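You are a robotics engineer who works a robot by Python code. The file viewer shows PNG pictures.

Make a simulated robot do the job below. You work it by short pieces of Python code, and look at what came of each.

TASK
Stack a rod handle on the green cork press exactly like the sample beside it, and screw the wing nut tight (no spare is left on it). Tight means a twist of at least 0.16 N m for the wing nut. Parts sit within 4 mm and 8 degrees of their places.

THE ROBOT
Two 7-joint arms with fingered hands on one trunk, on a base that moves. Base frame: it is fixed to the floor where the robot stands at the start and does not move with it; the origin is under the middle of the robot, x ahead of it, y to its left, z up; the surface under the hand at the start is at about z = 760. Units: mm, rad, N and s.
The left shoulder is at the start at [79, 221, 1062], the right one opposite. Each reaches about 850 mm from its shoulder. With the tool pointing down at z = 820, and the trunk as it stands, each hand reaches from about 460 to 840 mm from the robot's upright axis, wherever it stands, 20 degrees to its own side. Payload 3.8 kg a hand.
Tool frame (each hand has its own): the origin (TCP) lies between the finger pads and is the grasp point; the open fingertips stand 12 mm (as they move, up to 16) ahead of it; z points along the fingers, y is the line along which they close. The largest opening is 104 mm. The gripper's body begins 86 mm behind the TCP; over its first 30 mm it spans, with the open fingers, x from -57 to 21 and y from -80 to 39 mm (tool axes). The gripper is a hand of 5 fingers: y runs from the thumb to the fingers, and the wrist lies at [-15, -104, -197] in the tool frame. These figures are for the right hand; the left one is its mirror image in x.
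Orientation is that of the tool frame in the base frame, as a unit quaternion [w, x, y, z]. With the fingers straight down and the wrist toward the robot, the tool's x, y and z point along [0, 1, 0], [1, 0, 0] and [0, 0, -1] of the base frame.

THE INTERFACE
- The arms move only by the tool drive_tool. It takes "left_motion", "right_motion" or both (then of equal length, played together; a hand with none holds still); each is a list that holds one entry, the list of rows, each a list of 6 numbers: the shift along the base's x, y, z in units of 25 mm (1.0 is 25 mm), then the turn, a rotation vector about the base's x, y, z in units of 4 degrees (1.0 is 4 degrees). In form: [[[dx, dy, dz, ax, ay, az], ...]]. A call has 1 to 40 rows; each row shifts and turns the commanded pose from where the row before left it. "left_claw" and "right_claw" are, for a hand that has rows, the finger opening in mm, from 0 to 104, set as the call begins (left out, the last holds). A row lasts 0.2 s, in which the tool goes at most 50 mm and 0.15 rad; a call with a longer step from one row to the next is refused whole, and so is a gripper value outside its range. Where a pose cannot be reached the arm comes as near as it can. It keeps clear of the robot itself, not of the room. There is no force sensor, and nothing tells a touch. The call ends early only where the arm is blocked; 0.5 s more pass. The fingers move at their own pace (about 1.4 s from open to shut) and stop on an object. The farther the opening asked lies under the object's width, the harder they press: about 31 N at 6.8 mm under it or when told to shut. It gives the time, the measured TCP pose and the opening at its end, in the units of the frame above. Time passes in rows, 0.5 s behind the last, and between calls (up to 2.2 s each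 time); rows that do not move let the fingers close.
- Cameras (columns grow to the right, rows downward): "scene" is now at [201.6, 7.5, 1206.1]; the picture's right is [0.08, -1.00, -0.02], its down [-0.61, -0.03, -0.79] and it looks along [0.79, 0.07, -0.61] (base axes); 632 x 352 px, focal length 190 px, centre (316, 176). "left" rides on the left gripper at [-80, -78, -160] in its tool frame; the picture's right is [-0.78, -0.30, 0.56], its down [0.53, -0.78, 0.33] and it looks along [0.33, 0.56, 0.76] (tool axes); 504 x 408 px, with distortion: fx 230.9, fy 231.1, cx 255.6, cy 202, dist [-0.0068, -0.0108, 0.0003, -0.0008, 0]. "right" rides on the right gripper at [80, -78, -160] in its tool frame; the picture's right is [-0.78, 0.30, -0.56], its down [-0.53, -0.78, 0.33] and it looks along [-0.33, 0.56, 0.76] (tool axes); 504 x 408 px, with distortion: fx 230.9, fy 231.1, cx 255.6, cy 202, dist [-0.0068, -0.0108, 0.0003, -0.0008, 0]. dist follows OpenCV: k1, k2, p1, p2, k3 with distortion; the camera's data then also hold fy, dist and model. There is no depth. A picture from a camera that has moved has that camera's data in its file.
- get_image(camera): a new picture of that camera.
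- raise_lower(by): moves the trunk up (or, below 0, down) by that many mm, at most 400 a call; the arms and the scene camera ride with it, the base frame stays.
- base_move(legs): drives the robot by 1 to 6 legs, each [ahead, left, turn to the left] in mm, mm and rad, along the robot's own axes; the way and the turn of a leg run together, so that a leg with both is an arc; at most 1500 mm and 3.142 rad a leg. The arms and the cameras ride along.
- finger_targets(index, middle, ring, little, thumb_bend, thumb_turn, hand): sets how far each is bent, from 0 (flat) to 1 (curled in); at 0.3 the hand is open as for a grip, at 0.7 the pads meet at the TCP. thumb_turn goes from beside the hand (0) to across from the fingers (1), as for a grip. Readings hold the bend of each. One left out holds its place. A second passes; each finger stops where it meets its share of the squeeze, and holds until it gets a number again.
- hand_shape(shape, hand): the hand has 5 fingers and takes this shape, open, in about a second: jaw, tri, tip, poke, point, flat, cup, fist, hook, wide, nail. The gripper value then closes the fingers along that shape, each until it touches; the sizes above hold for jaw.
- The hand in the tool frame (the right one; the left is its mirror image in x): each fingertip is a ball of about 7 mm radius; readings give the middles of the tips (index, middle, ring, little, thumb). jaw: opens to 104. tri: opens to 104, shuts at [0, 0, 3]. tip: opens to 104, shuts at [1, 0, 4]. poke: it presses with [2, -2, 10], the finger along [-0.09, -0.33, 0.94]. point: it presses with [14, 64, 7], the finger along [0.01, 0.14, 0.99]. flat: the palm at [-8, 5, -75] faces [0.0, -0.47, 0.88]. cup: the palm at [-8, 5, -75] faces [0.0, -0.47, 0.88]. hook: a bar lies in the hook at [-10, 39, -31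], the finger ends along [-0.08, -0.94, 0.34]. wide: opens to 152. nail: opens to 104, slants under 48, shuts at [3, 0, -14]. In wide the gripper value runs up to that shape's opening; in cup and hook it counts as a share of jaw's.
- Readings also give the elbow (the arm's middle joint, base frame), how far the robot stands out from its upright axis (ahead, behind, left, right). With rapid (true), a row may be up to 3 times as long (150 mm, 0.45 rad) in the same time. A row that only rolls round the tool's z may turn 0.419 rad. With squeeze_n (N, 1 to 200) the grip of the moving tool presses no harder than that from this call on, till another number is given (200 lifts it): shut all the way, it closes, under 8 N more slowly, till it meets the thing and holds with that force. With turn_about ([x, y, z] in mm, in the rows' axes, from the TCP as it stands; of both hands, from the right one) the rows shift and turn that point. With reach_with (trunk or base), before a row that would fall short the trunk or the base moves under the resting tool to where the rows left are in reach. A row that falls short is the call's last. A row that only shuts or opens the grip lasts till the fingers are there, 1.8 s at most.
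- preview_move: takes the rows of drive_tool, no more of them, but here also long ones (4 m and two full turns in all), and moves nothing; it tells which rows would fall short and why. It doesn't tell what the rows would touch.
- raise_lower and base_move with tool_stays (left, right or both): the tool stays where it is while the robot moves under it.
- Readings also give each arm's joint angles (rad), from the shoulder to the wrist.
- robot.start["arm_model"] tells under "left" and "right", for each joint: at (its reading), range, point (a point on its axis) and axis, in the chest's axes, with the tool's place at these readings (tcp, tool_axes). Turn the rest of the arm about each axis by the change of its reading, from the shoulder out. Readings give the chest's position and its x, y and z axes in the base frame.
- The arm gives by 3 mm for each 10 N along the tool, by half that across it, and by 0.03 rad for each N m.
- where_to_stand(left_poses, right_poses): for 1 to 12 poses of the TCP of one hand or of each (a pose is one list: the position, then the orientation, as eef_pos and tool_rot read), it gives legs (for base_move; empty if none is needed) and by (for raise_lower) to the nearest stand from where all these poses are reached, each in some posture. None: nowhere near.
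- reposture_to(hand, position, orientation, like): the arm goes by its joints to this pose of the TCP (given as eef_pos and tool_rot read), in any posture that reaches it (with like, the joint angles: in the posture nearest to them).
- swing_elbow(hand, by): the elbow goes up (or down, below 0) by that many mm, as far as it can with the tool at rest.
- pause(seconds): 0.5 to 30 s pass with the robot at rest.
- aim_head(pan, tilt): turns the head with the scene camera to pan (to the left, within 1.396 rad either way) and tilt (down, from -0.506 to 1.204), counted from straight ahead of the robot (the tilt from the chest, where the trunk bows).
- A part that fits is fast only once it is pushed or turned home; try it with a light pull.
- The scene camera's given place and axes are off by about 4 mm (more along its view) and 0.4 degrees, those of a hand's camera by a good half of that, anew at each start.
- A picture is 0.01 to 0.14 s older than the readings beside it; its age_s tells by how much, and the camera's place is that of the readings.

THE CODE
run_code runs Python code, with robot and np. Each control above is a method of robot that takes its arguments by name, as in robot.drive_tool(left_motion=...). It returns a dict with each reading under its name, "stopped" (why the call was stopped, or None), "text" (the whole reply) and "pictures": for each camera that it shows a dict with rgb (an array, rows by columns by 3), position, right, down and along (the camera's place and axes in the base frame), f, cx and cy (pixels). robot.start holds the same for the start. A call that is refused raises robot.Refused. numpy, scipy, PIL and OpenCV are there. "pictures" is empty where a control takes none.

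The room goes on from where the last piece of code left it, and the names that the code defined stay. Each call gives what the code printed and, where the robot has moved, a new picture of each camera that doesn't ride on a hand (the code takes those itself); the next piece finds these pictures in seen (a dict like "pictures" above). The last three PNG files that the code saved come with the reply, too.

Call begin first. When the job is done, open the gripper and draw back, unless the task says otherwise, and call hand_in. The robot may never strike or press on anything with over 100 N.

Request:
begin()

```text
The code runs in /workdir/runs/start0.
t: 0.0
left_eef_pos: [531.9, 270.1, 1166.1]
left_tool_rot: [0.0, 0.707, 0.707, 0.0]
left_width: 103.4
left_shape: jaw
left_bend: [0.3, 0.3, 0.3, 0.3, 0.3, 0.97]
left_fingertips: [[-6.9, 58.4, 3.2], [11.1, 58.8, 4.5], [28.3, 60.8, -0.1], [42.8, 56.7, -19.4], [0.6, -58.5, 1.6]]
left_joint angles: [1.874, 0.822, -0.675, 1.649, 1.18, -2.011, 0.56]
left_elbow: [291.4, 422.9, 1097.2]
right_eef_pos: [447.7, -215.8, 1216.9]
right_tool_rot: [0.0, 0.707, 0.707, 0.0]
right_width: 103.6
right_shape: jaw
right_bend: [0.3, 0.3, 0.3, 0.3, 0.3, 0.97]
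right_fingertips: [[6.4, 58.5, 3.2], [-11.2, 58.5, 3.6], [-28.2, 59.0, -0.2], [-42.9, 56.5, -19.3], [-0.3, -58.7, 1.4]]
right_joint angles: [2.3, 0.894, -1.016, 1.77, -1.59, 2.011, -2.299]
right_elbow: [254.3, -432.2, 1167.9]
trunk travel left (down, up): [-150.0, 306.0]
robot x, y, heading: [-2.6, -2.8, 0.001]
stands out: [608.0, 316.0, 502.0, 511.0]
chest position: [40.7, 1.0, 1070.7]
chest axes: [[0.97, 0.0, -0.243], [0.0, 1.0, 0.0], [0.243, 0.0, 0.97]]
head pan, tilt: [0.08, 0.41]
at 0 s; pictures: scene
```

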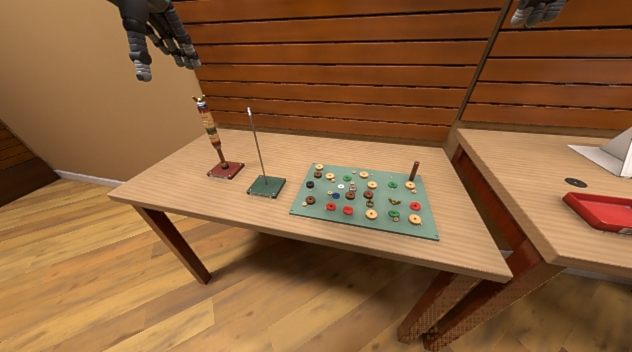

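```python
import numpy as np, cv2
from PIL import Image
print(robot.start.keys())
print(robot.start['text'] if 'text' in robot.start else '')
print(robot.start['arm_model'])
def save(p,name,scale=2,crop=None):
    im=p['rgb'] if isinstance(p,dict) else p
    im=Image.fromarray(np.asarray(im).astype(np.uint8))
    if crop: im=im.crop(crop)
    im=im.resize((int(im.width*scale),int(im.height*scale)),Image.LANCZOS)
    im.save(name)
r=robot.get_image(camera='scene'); print(r.keys()); p=r['pictures']['scene']; print({k:v for k,v in p.items() if k!='rgb'})
save(p,'scene.png',5,(170,80,460,250))
for c in ['left','right']:
    r=robot.get_image(camera=c); p=r['pictures'][c]; print({k:v for k,v in p.items() if k!='rgb'}); save(p,c+'.png',2)
```

```text
dict_keys(['stopped', 'text', 't', 'left_eef_pos', 'left_tool_rot', 'left_width', 'left_shape', 'left_bend', 'left_fingertips', 'left_joint angles', 'left_elbow', 'right_eef_pos', 'right_tool_rot', 'right_width', 'right_shape', 'right_bend', 'right_fingertips', 'right_joint angles', 'right_elbow', 'trunk travel left (down, up)', 'robot x, y, heading', 'stands out', 'chest position', 'chest axes', 'head pan, tilt', 'pictures', 'arm_model'])
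t: 0.0
left_eef_pos: [531.9, 270.1, 1166.1]
left_tool_rot: [0.0, 0.707, 0.707, 0.0]
left_width: 103.4
left_shape: jaw
left_bend: [0.3, 0.3, 0.3, 0.3, 0.3, 0.97]
left_fingertips: [[-6.9, 58.4, 3.2], [11.1, 58.8, 4.5], [28.3, 60.8, -0.1], [42.8, 56.7, -19.4], [0.6, -58.5, 1.6]]
left_joint angles: [1.874, 0.822, -0.675, 1.649, 1.18, -2.011, 0.56]
left_elbow: [291.4, 422.9, 1097.2]
right_eef_pos: [447.7, -215.8, 1216.9]
right_tool_rot: [0.0, 0.707, 0.707, 0.0]
right_width: 103.6
right_shape: jaw
right_bend: [0.3, 0.3, 0.3, 0.3, 0.3, 0.97]
right_fingertips: [[6.4, 58.5, 3.2], [-11.2, 58.5, 3.6], [-28.2, 59.0, -0.2], [-42.9, 56.5, -19.3], [-0.3, -58.7, 1.4]]
right_joint angles: [2.3, 0.894, -1.016, 1.77, -1.59, 2.011, -2.299]
right_elbow: [254.3, -432.2, 1167.9]
trunk travel left (down, up): [-150.0, 306.0]
robot x, y, heading: [-2.6, -2.8, 0.001]
stands out: [608.0, 316.0, 502.0, 511.0]
chest position: [40.7, 1.0, 1070.7]
chest axes: [[0.97, 0.0, -0.243], [0.0, 1.0, 0.0], [0.243, 0.0, 0.97]]
head pan, tilt: [0.08, 0.41]
{'left': {'at': [1.87483, 0.82257, -0.67474, 1.64916, 1.18054, -2.0101, 0.56077], 'range': [[-1.15192, 2.96706], [-0.40143, 2.56563], [-2.56563, 2.56563], [0.03491, 2.51327], [-2.86234, 2.86234], [-2.00713, 2.00713], [-3.00197, 3.00197]], 'point': [[39.6, 152.1, 0.2], [39.6, 221.1, 0.2], [96.5, 285.3, 18.1], [235.2, 422.5, 85.8], [270.7, 392.7, 184.5], [304.4, 285.4, 377.1], [347.2, 285.4, 342.5]], 'axis': [[0.0, -1.0, 0.0], [-0.2997, 0.0, 0.954], [-0.6491, -0.7329, -0.2039], [0.7332, -0.5313, -0.4245], [-0.1513, 0.4811, -0.8635], [-0.3341, -0.847, -0.4134], [-0.7777, -0.0001, 0.6287]], 'slides': [False, False, False, False, False, False, False], 'tcp': [453.6, 270.4, 211.1], 'tool_axes': [[-0.0003, 1.0, -0.0003], [0.9701, 0.0004, 0.2427], [0.2427, -0.0002, -0.9701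]]}, 'right': {'at': [2.30104, 0.89413, -1.01631, 1.76907, -1.5893, 2.00992, -2.29895], 'range': [[-1.15192, 2.96706], [-0.40143, 2.56563], [-2.56563, 2.56563], [0.03491, 2.51327], [-2.86234, 2.86234], [-2.00713, 2.00713], [-3.00197, 3.00197]], 'point': [[39.6, -152.1, 0.2], [39.6, -221.1, 0.2], [80.5, -289.4, 36.8], [180.0, -433.0, 146.9], [199.4, -381.6, 241.1], [210.0, -231.0, 405.2], [252.8, -231.0, 370.6]], 'axis': [[0.0, -1.0, 0.0], [0.6672, 0.0, -0.7448], [0.4664, -0.7796, 0.4178], [-0.873, -0.3297, 0.3594], [0.0477, 0.6756, 0.7357], [-0.4692, 0.6654, -0.5806], [0.7779, 0.0001, -0.6284]], 'slides': [False, False, False, False, False, False, False], 'tcp': [359.3, -215.9, 239.2], 'tool_axes': [[-0.0001, 1.0, 0.0], [0.97, 0.0001, 0.243], [0.243, 0.0, -0.97]]}}
dict_keys(['stopped', 'text', 'taken', 'pictures'])
{'position': array([ 201.6,    7.5, 1206.1]), 'right': array([ 0.0774, -0.9968, -0.0194]), 'down': array([-0.6081, -0.0318, -0.7933]), 'along': array([ 0.7901,  0.0732, -0.6086]), 'f': 190.2, 'cx': 316.0, 'cy': 176.0, 'age_s': 0.094}
{'position': array([ 452.3,  190.4, 1326.1]), 'right': array([-0.2957, -0.7763, -0.5566]), 'down': array([-0.7774,  0.5342, -0.3321]), 'along': array([ 0.5552,  0.3345, -0.7616]), 'f': 230.9, 'cx': 255.6, 'cy': 202.0, 'fy': 231.1, 'dist': array([-0.0068, -0.0108,  0.0003, -0.0008,  0.    ]), 'model': 'radial', 'age_s': 0.08}
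{'position': array([ 368.9, -136. , 1376. ]), 'right': array([ 0.2956, -0.7764,  0.5566]), 'down': array([-0.7769, -0.5345, -0.3329]), 'along': array([ 0.556 , -0.334 , -0.7611]), 'f': 230.9, 'cx': 255.6, 'cy': 202.0, 'fy': 231.1, 'dist': array([-0.0068, -0.0108,  0.0003, -0.0008,  0.    ]), 'model': 'radial', 'age_s': 0.099}
at 0 s; pictures: scene.png, left.png, right.png
```

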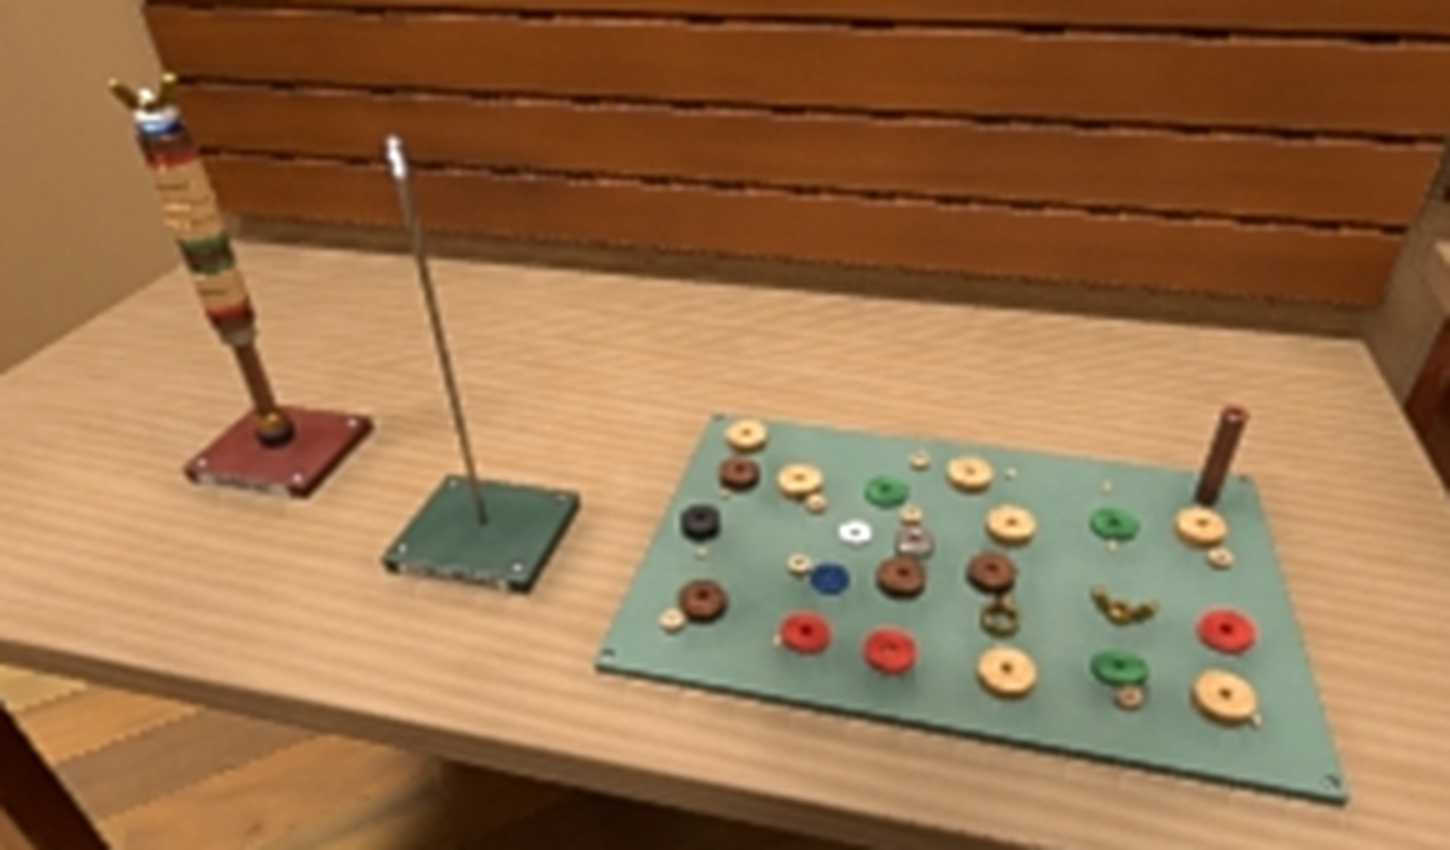

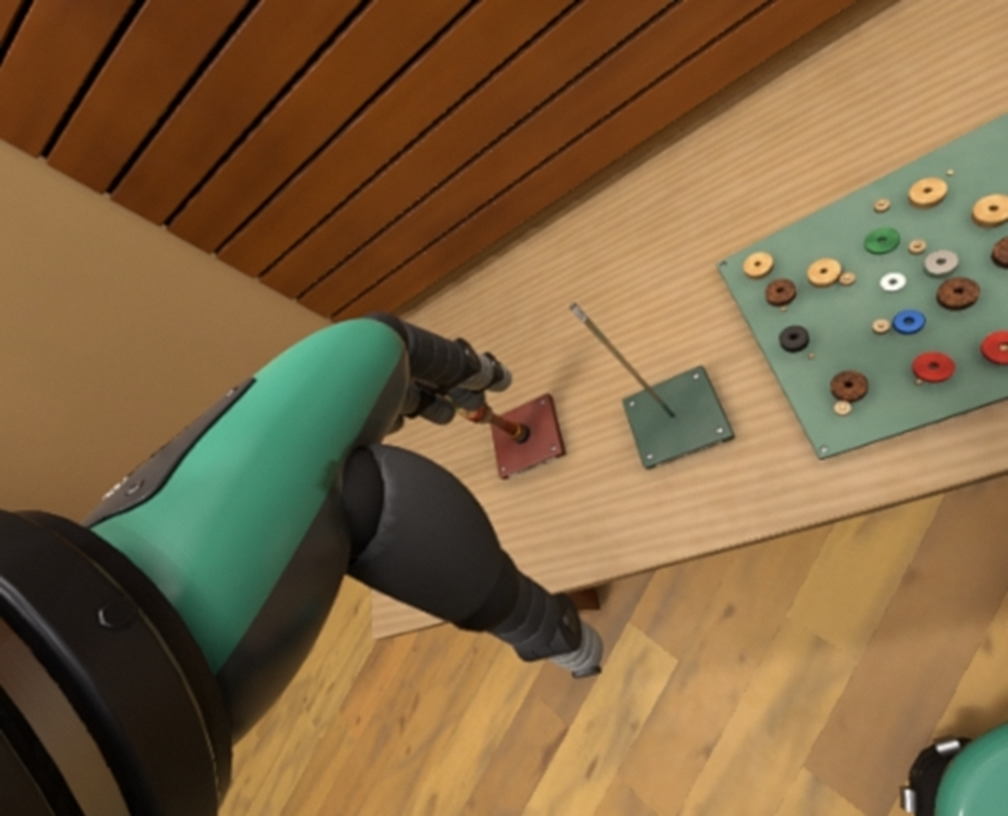

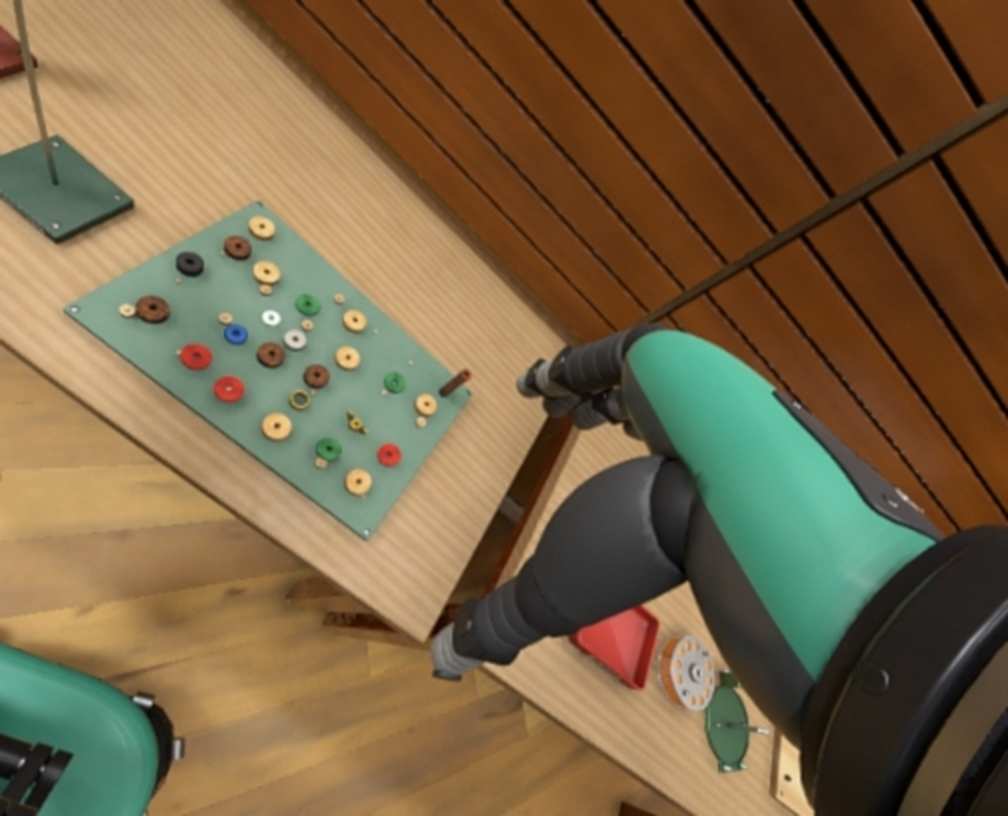

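```python
from scipy.spatial.transform import Rotation as Rot
import json, time
def q2R(q): return Rot.from_quat([q[1],q[2],q[3],q[0]]).as_matrix()
def R2q(R):
    q=Rot.from_matrix(R).as_quat(); return [float(q[3]),float(q[0]),float(q[1]),float(q[2])]
def Kd(p):
    K=np.array([[p['f'],0,p['cx']],[0,p.get('fy',p['f']),p['cy']],[0,0,1.]])
    d=np.array(p.get('dist',np.zeros(5)),float)
    return K,d
def camR(p): return np.array([p['right'],p['down'],p['along']]).T
def ray(p,u,v):
    K,d=Kd(p)
    n=cv2.undistortPoints(np.array([[[u,v]]],float),K,d)[0,0]
    w=camR(p)@np.array([n[0],n[1],1.]); return np.array(p['position'],float),w/np.linalg.norm(w)
def onz(p,u,v,z):
    o,w=ray(p,u,v); return o+w*(z-o[2])/w[2]
def proj(p,X):
    X=np.atleast_2d(np.array(X,float)); K,d=Kd(p)
    c=(X-np.array(p['position']))@camR(p)
    x=c[:,0]/c[:,2]; y=c[:,1]/c[:,2]; r2=x*x+y*y
    k=1+d[0]*r2+d[1]*r2**2+d[4]*r2**3
    xd=x*k+2*d[2]*x*y+d[3]*(r2+2*x*x); yd=y*k+d[2]*(r2+2*y*y)+2*d[3]*x*y
    return np.stack([K[0,0]*xd+K[0,2],K[1,1]*yd+K[1,2]],1)
def tri(obs):
    A=np.zeros((3,3));b=np.zeros(3);rs=[]
    for p,u,v in obs:
        o,w=ray(p,u,v);M=np.eye(3)-np.outer(w,w);A+=M;b+=M@o;rs.append((o,M))
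    X=np.linalg.solve(A,b)
    return X,[round(float(np.linalg.norm(M@(X-o))),2) for o,M in rs]
def pic(c): return robot.get_image(camera=c)['pictures'][c]
np.set_printoptions(precision=1,suppress=True,linewidth=160)
S0=pic('scene');L0=pic('left');R0=pic('right')
def sc(u,v): return (170+u/5-.5,80+v/5-.5)
print('green base',tri([(S0,*sc(484,521)),(L0,672/2,413/2),(R0,55/2,182/2)]))
print('green top',tri([(S0,*sc(392,140)),(L0,573/2,306/2)]))
print('red base',tri([(S0,*sc(274,435)),(L0,522/2,435/2)]))
print('mat c1',tri([(S0,*sc(597,663)),(L0,820/2,457/2),(R0,65/2,311/2)]))
print('mat c2',tri([(S0,*sc(715,415)),(L0,719/2,263/2),(R0,259/2,201/2)]))
print('mat c3',tri([(S0,*sc(1345,798)),(R0,366/2,538/2)]))
print('mat c4',tri([(S0,*sc(1250,477)),(R0,470/2,393/2)]))
print('tube top',tri([(S0,*sc(1235,412)),(R0,467/2,373/2)]))
for u,v in [(108,195),(513,276),(443,148),(219,129)]: print(onz(S0,u,v,760))
```

```text
green base (array([699.2, 231.2, 780.5]), [1.68, 1.38, 1.72])
green top (array([ 702.6,  233.2, 1044.7]), [0.28, 0.28])
red base (array([791.1, 428.2, 784. ]), [2.18, 2.18])
mat c1 (array([578.3, 128. , 772.4]), [3.04, 2.68, 2.85])
mat c2 (array([853.4,  80.5, 772.5]), [1.07, 0.56, 1.16])
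mat c3 (array([ 508.4, -275.3,  778.2]), [3.15, 3.15])
mat c4 (array([ 777.8, -320. ,  780.5]), [3.67, 3.67])
tube top (array([ 756.3, -282. ,  849.9]), [3.45, 3.45])
[633.  783.8 760. ]
[ 436.4 -408.8  760. ]
[1024.7 -511.9  760. ]
[1199.6  660.5  760. ]
at 0 s; pictures: none, as the robot has not moved
```

```python
ST=dict(robot.start)
def upd(r):
    global ST
    for k,v in r.items():
        if k not in('pictures',): ST[k]=v
    if r.get('stopped'): print('STOPPED:',r['stopped'])
    return r
def pose(h): return np.array(ST[h+'_eef_pos'],float),q2R(ST[h+'_tool_rot'])
def rows_to(p0,R0_,p1,R1,step=30,rstep=0.12,nmin=1):
    d=np.array(p1,float)-p0; rv=Rot.from_matrix(R1@R0_.T).as_rotvec()
    n=max(nmin,int(np.ceil(np.linalg.norm(d)/step)),int(np.ceil(np.linalg.norm(rv)/rstep)))
    return [[float(x) for x in np.r_[d/n/25,np.degrees(rv)/n/4]] for i in range(n)]
def path_rows(h,way,step=30,rstep=0.12):
    p,R=pose(h); rows=[]
    for w in way:
        p1=np.array(w[0],float); R1=R if w[1] is None else w[1]
        rows+=rows_to(p,R,p1,R1,w[2] if len(w)>2 else step,rstep); p,R=p1,R1
    return rows
def drive(h,rows,claw=None,**kw):
    r=None
    for i in range(0,len(rows),40):
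        a={h+'_motion':[rows[i:i+40]]}
        if claw is not None and i==0: a[h+'_claw']=float(claw)
        r=upd(robot.drive_tool(**a,**kw))
        if r.get('stopped'): break
    return r
def go(h,p,R=None,step=30,rstep=0.12,claw=None,**kw):
    return drive(h,path_rows(h,[(p,R)],step,rstep),claw,**kw)
def prev(h,way):
    r=robot.preview_move(**{h+'_motion':[path_rows(h,way,50,0.15)]}); return r['text']
Rdown=np.array([[0,1,0],[1,0,0],[0,0,-1.]]).T
def Rz(a): return Rot.from_euler('z',a,degrees=True).as_matrix()
def Ry(a): return Rot.from_euler('y',a,degrees=True).as_matrix()
def Rx(a): return Rot.from_euler('x',a,degrees=True).as_matrix()
Rl=Rz(10)@Ry(-53)@Rdown
print(Rl.round(2).tolist())
print(prev('left',[((560,450,1166),None),((620,500,980),Rl),((740,520,910),Rl)]))
```

```text
[[-0.17, 0.59, 0.79], [0.98, 0.1, 0.14], [0.0, 0.8, -0.6]]
every row is in reach
left fingertips at the last pose, as now bent (base frame): [[778.0, 521.0, 955.0], [776.0, 538.0, 955.0], [771.0, 554.0, 958.0], [752.0, 566.0, 967.0], [707.0, 514.0, 862.0]]
at 0 s; pictures: scene
```

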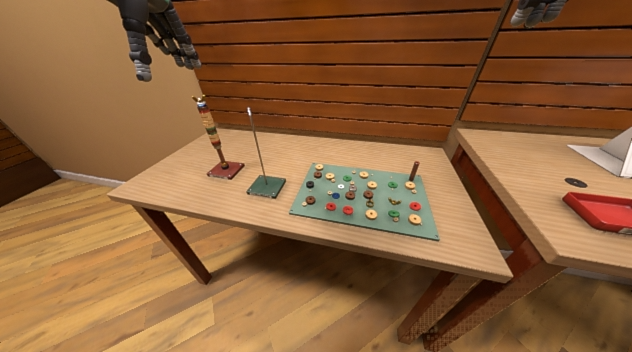

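```python
r=drive('left',path_rows('left',[((560,450,1166),None),((620,500,980),Rl),((720,530,930),Rl)],step=40))
print(pose('left'),ST['left_elbow'],ST['left_joint angles'])
L1=pic('left'); save(L1,'left.png',2.5); print(L1['position'])
```

```text
(array([719.8, 530.3, 931.1]), array([[-0.2,  0.6,  0.8],
       [ 1. ,  0.1,  0.1],
       [-0. ,  0.8, -0.6]])) [178.3, 497.4, 1030.8] [1.525, 1.316, -1.477, 1.377, -0.714, -0.309, 2.274]
[561.9 421.5 964.2]
at 5 s; pictures: scene, left.png
```

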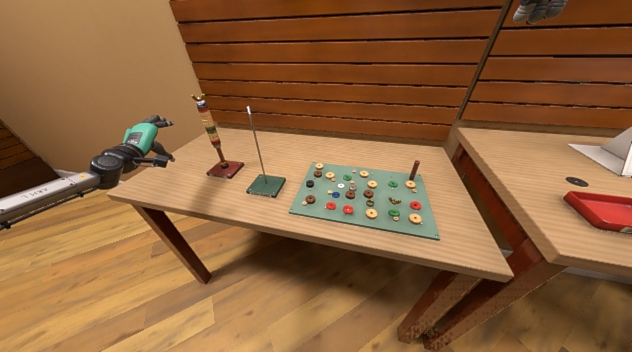

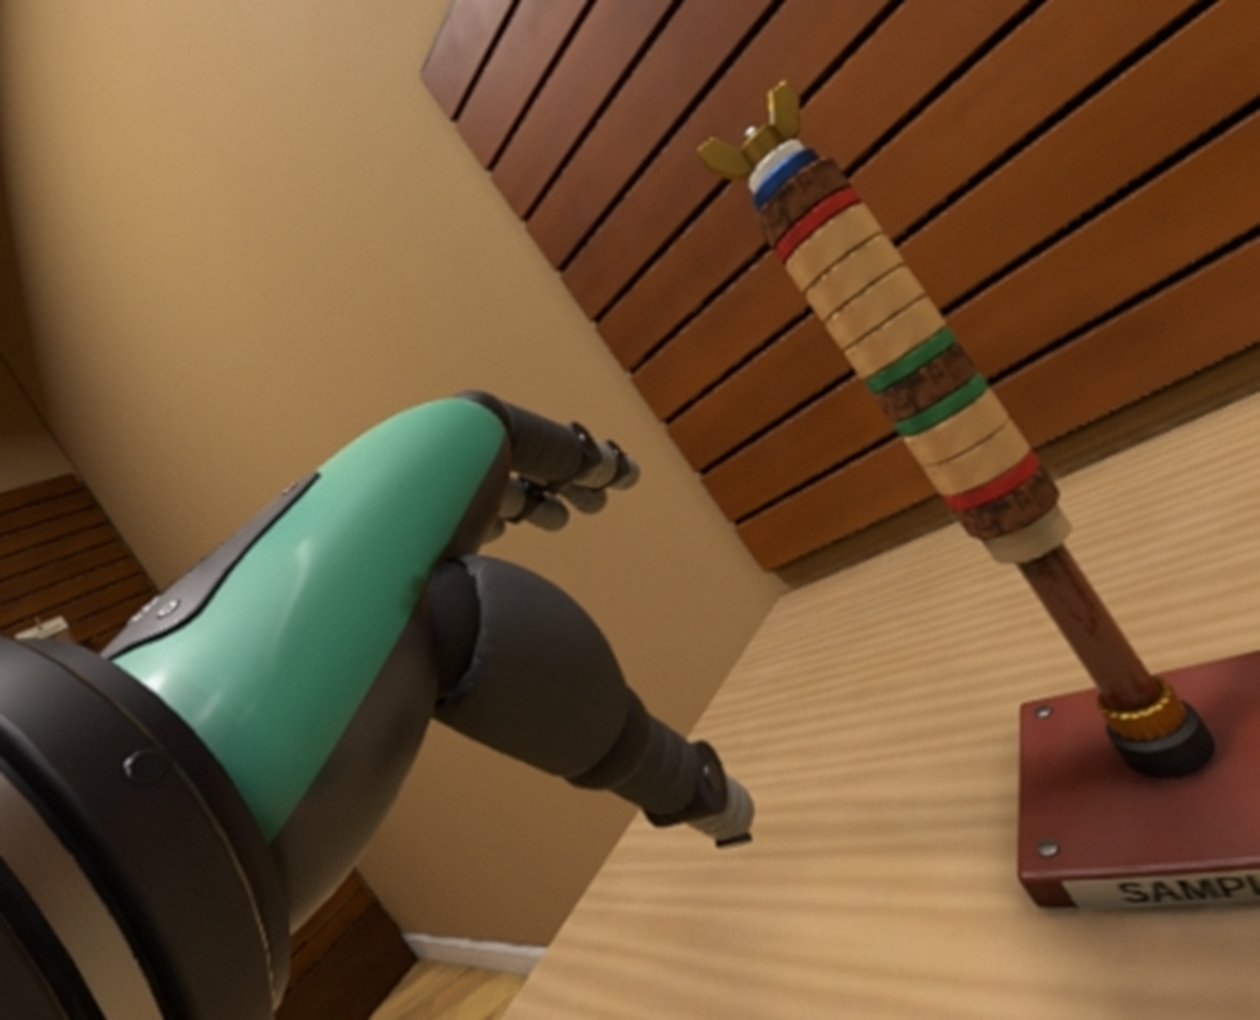

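```python
def rect(p,O,ex,ey,w,h,s=4,interp=cv2.INTER_CUBIC):
    # O centre; ex right; ey up ; size mm
    xs=(np.arange(int(w*s))+.5)/s-w/2; ys=h/2-(np.arange(int(h*s))+.5)/s
    X,Y=np.meshgrid(xs,ys); P=np.array(O,float)+X[...,None]*np.array(ex)+Y[...,None]*np.array(ey)
    uv=proj(p,P.reshape(-1,3)).reshape(X.shape+(2,)).astype(np.float32)
    return cv2.remap(np.ascontiguousarray(p['rgb']).astype(np.uint8),uv[...,0],uv[...,1],interp)
def side(p,c,z0,z1,w=80,s=4,ticks=10):
    d=np.array([c[0],c[1],0])-np.array([p['position'][0],p['position'][1],0]); d/=np.linalg.norm(d)
    ex=np.array([d[1],-d[0],0]); im=rect(p,(c[0],c[1],(z0+z1)/2),ex,(0,0,1),w,z1-z0,s).copy()
    for z in range(int(np.ceil(z0/ticks))*ticks,int(z1),ticks):
        y=int((z1-z)*s); cv2.line(im,(0,y),(12,y),(255,255,255),1); cv2.putText(im,str(z),(14,y+4),0,0.4,(255,255,255),1)
    cx=int(w*s/2); cv2.line(im,(cx,0),(cx,10),(0,255,255),1); cv2.line(im,(cx,im.shape[0]-10),(cx,im.shape[0]),(0,255,255),1)
    return im
views=[]
for z in [1000,930,860]:
    go('left',(785,535,z),Rl,step=30); views.append(pic('left')); print(views[-1]['position'],pose('left')[0])
print(tri([(S0,*sc(147,95)),(L1,752/2.5,132/2.5)]))
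Image.fromarray(np.hstack([side(v,(791,428),760,1080,90,3.5) for v in [L1]+views])).save('a.png')
save(views[2],'left.png',2)
```

```text
[ 625.1  426.6 1032. ] [785.6 533.9 998.8]
[624.7 426.9 962. ] [784.4 536.5 931.2]
[625.5 426.7 891.5] [784.7 534.9 858.9]
(array([ 793.2,  427.5, 1044.1]), [2.19, 2.19])
at 9 s; pictures: scene, a.png, left.png
```

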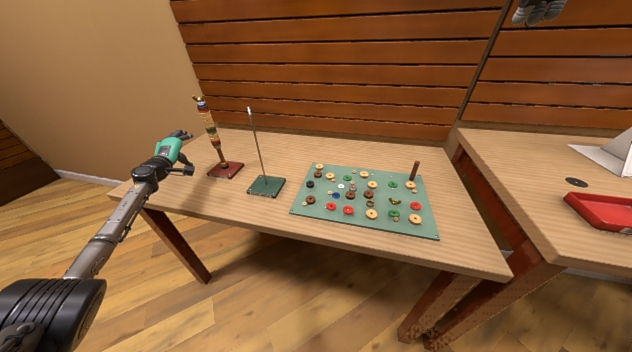

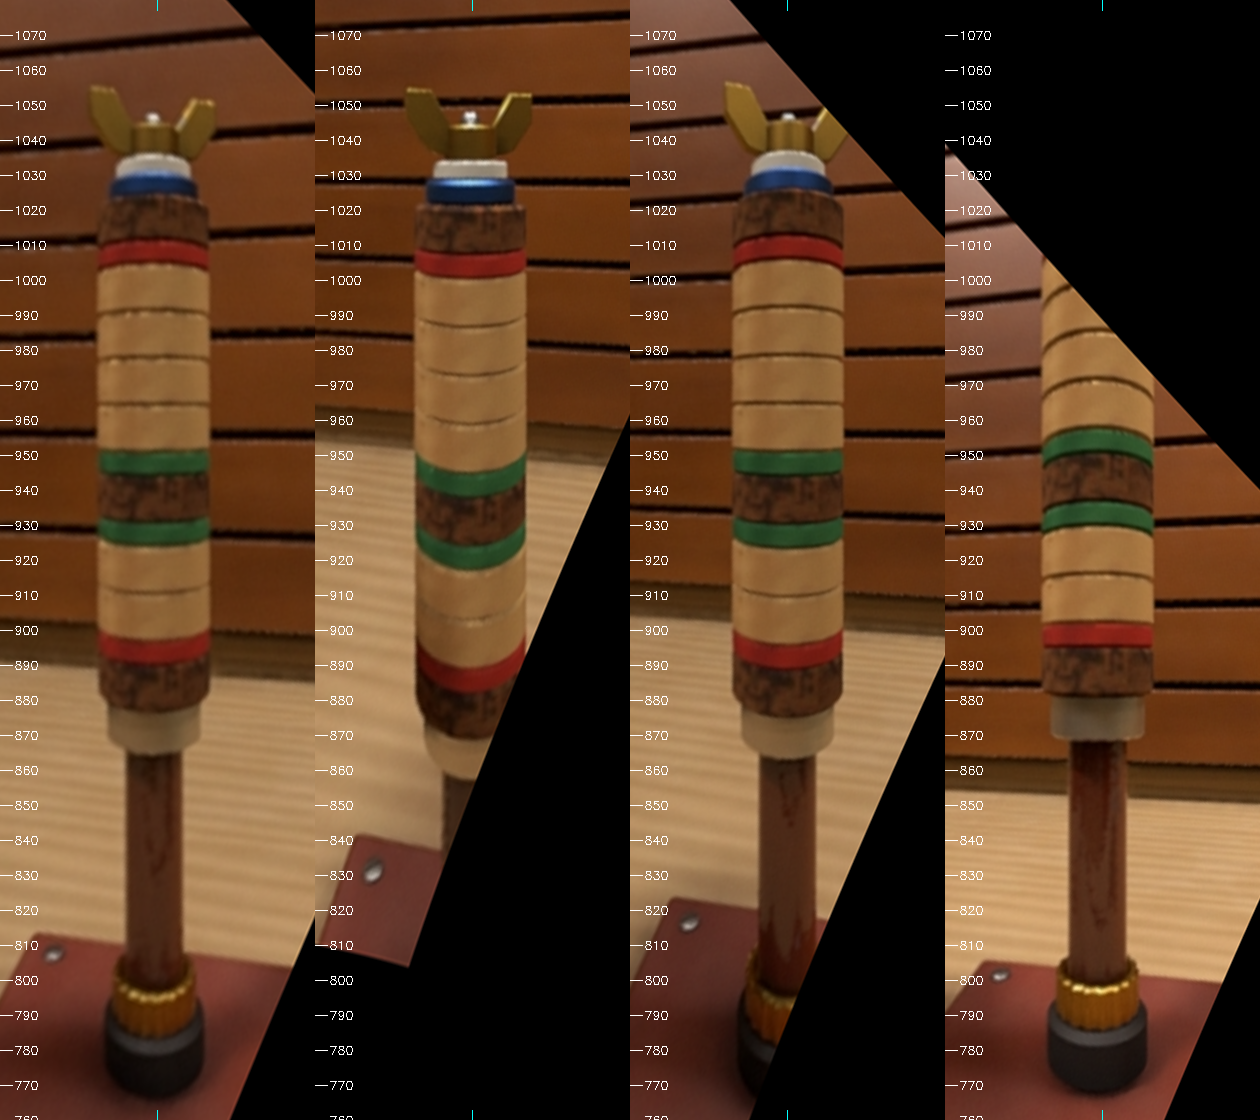

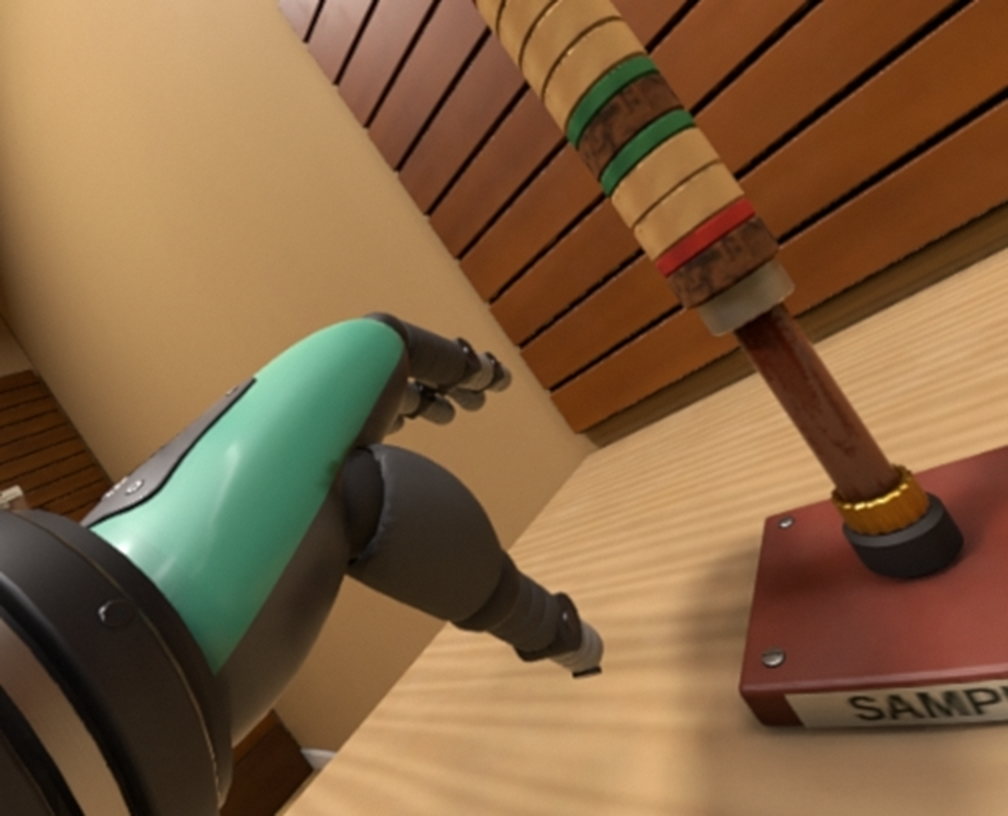

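```python
SAMPLE_VIEWS=[L1]+views
r=drive('left',path_rows('left',[((620,510,950),Rl),((600,345,1010),Rl),((685,340,1010),Rl)],step=40))
G=[pic('left')]
go('left',(685,340,860),Rl); G.append(pic('left'))
print(G[0]['position'],G[1]['position'])
Image.fromarray(np.hstack([side(v,(700,232),750,1070,90,3.5) for v in G])).save('a.png')
save(G[0],'left.png',2);save(G[1],'left2.png',2)
```

```text
[ 527.8  231.9 1043.2] [524.9 229.3 893.4]
at 15 s; pictures: scene, a.png, left.png, left2.png
```

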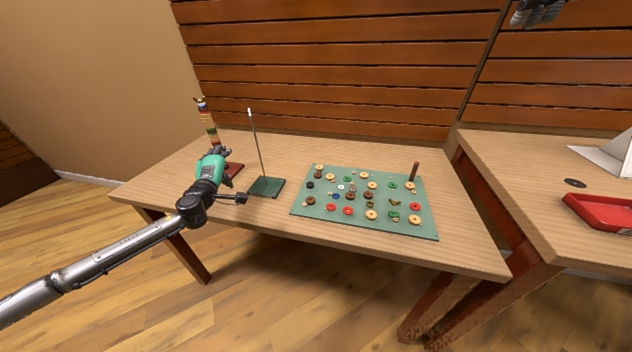

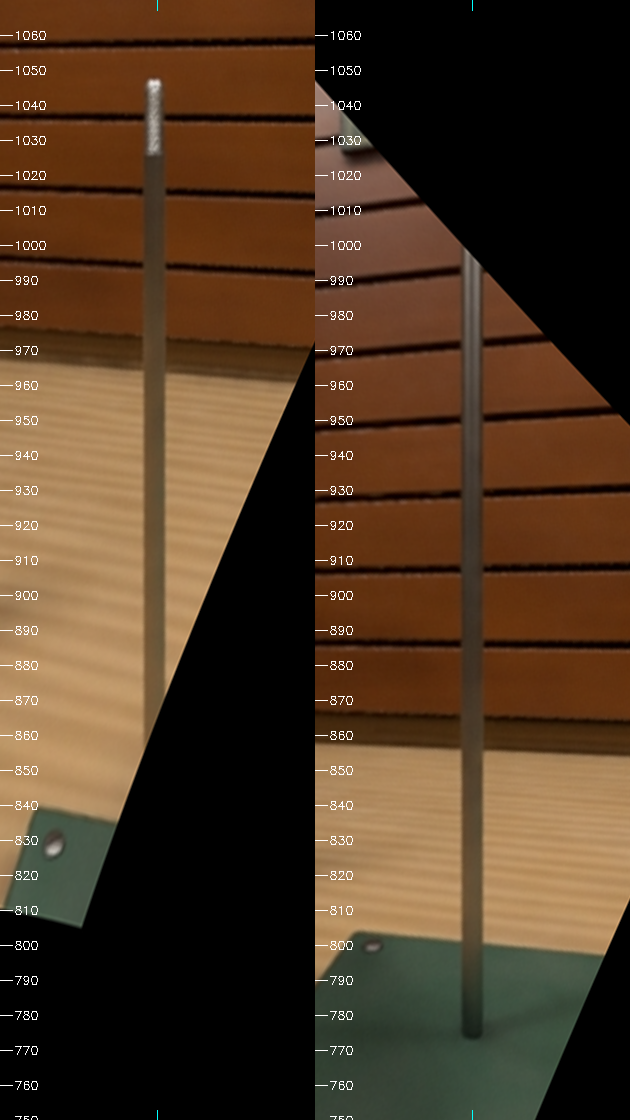

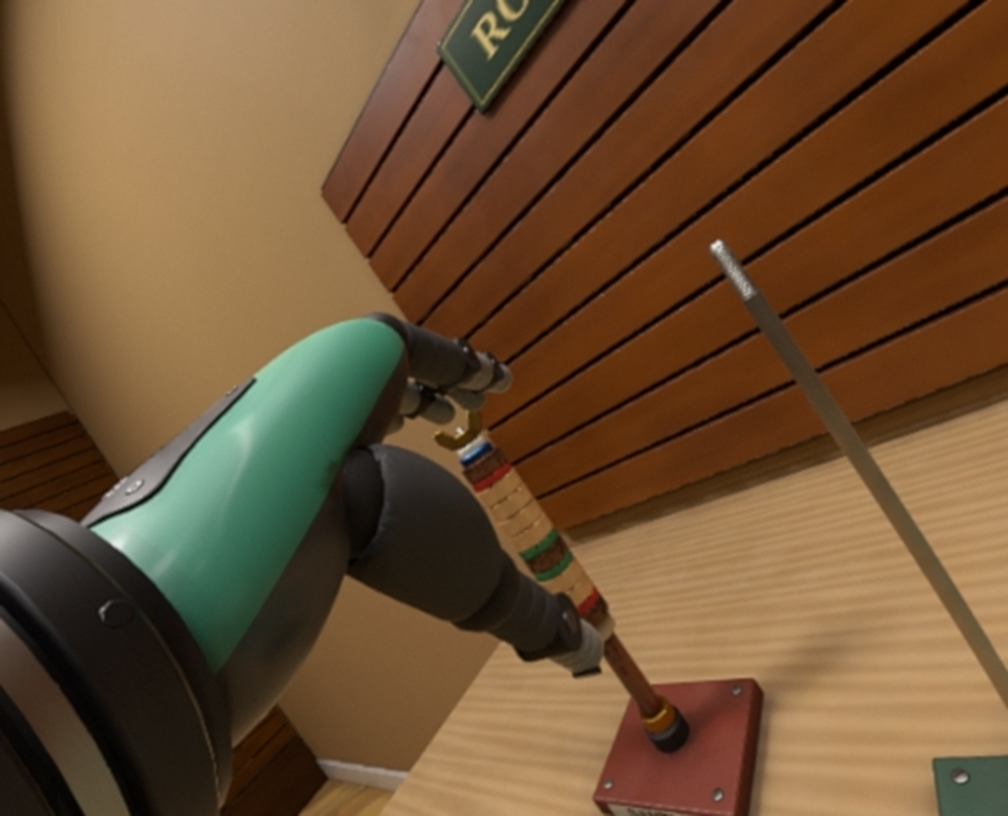

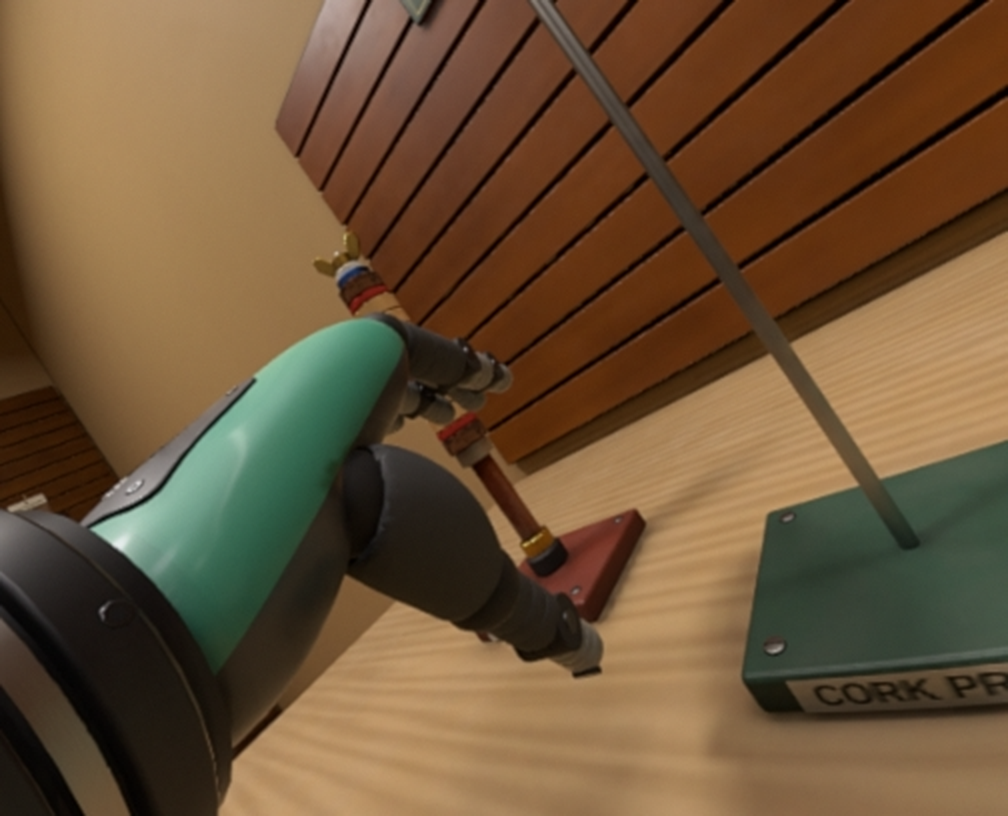

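```python
r=drive('left',path_rows('left',[((600,360,960),Rl),((520,400,1000),Rl)],step=40))
Rs=Ry(0)@Rdown
way=[((560,-180,1100),Rs),((640,-130,900),Rs)]
print(prev('right',way))
r=drive('right',path_rows('right',way,step=40))
print(pose('right')[0],ST['right_joint angles'],ST['right_elbow'],ST['chest position'],ST['chest axes'])
M=[pic('right')]
save(M[0],'right.png',2)
def top(p,c,z,w,h,s=3,ticks=50):
    # image up = +x, right = -y
    im=rect(p,(c[0],c[1],z),(0,-1,0),(1,0,0),w,h,s).copy()
    if ticks:
        for x in range(int(np.ceil((c[0]-h/2)/ticks))*ticks,int(c[0]+h/2),ticks):
            yy=int((c[0]+h/2-x)*s); cv2.line(im,(0,yy),(12,yy),(255,255,255),1); cv2.putText(im,str(x),(14,yy+4),0,0.4,(255,255,255),1)
        for y in range(int(np.ceil((c[1]-w/2)/ticks))*ticks,int(c[1]+w/2),ticks):
            xx=int((c[1]+w/2-y)*s); cv2.line(im,(xx,0),(xx,12),(255,255,255),1); cv2.putText(im,str(y),(xx-12,24),0,0.4,(255,255,255),1)
    return im
Image.fromarray(top(M[0],(680,-90),776,480,380,2.5)).save('a.png')
```

```text
every row is in reach
right fingertips at the last pose, as now bent (base frame): [[696.0, -124.0, 898.0], [697.0, -141.0, 897.0], [697.0, -158.0, 901.0], [695.0, -173.0, 920.0], [579.0, -130.0, 898.0]]
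[ 638.1 -130.4  900. ] [1.822, 0.724, -1.478, 1.669, -2.089, 1.292, -2.147] [319.6, -392.3, 1067.4] [40.7, -0.5, 1072.4] [[0.97, 0.0, -0.2432], [0.0, 1.0, 0.0], [0.2432, 0.0, 0.97]]
at 20 s; pictures: scene, right.png, a.png
```

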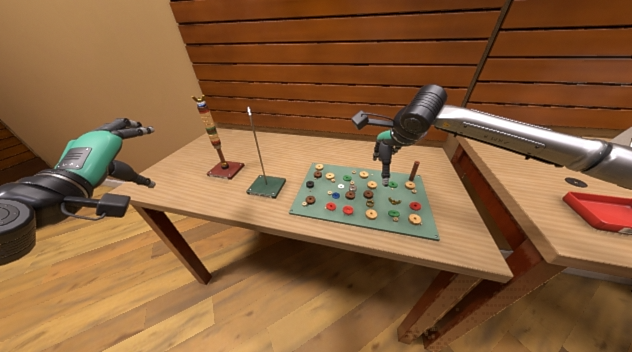

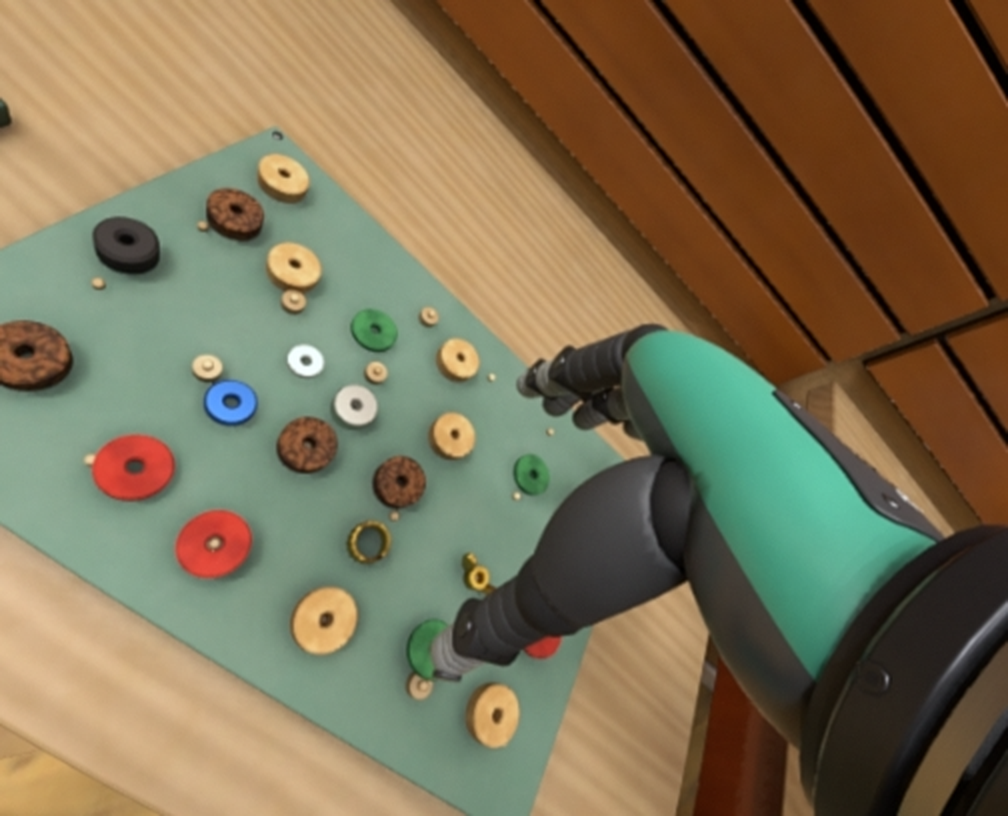

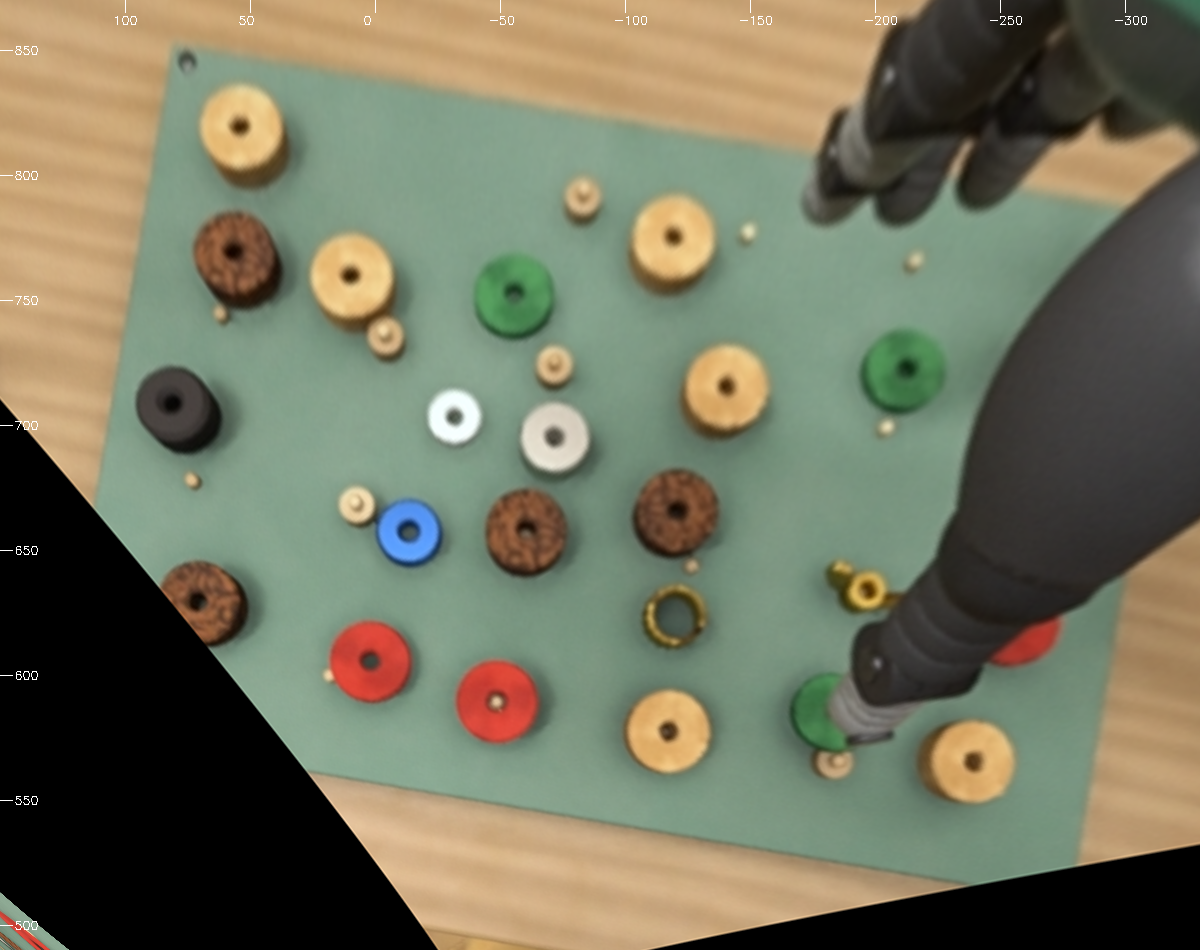

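```python
for P in [(650,-20,860),(780,-20,860),(760,-170,870),(640,-170,860),(620,-290,890),(720,-360,900)]:
    go('right',P,Rs,step=40); M.append(pic('right')); print(pose('right')[0])
Image.fromarray(np.vstack([np.hstack([M[i]['rgb'] for i in (1,2,3)]),np.hstack([M[i]['rgb'] for i in (4,5,6)])])).save('a.png')
save(M[5],'b.png',3,(0,40,330,408))
save(M[4],'c.png',3,(0,40,330,408))
```

```text
[648.4 -20.2 859.4]
[777.8 -18.6 861.8]
[ 761.7 -171.5  869.8]
[ 638.2 -172.4  860.4]
[ 619.7 -289.   889.4]
[ 722.1 -358.8  901.6]
at 29 s; pictures: scene, a.png, b.png, c.png
```

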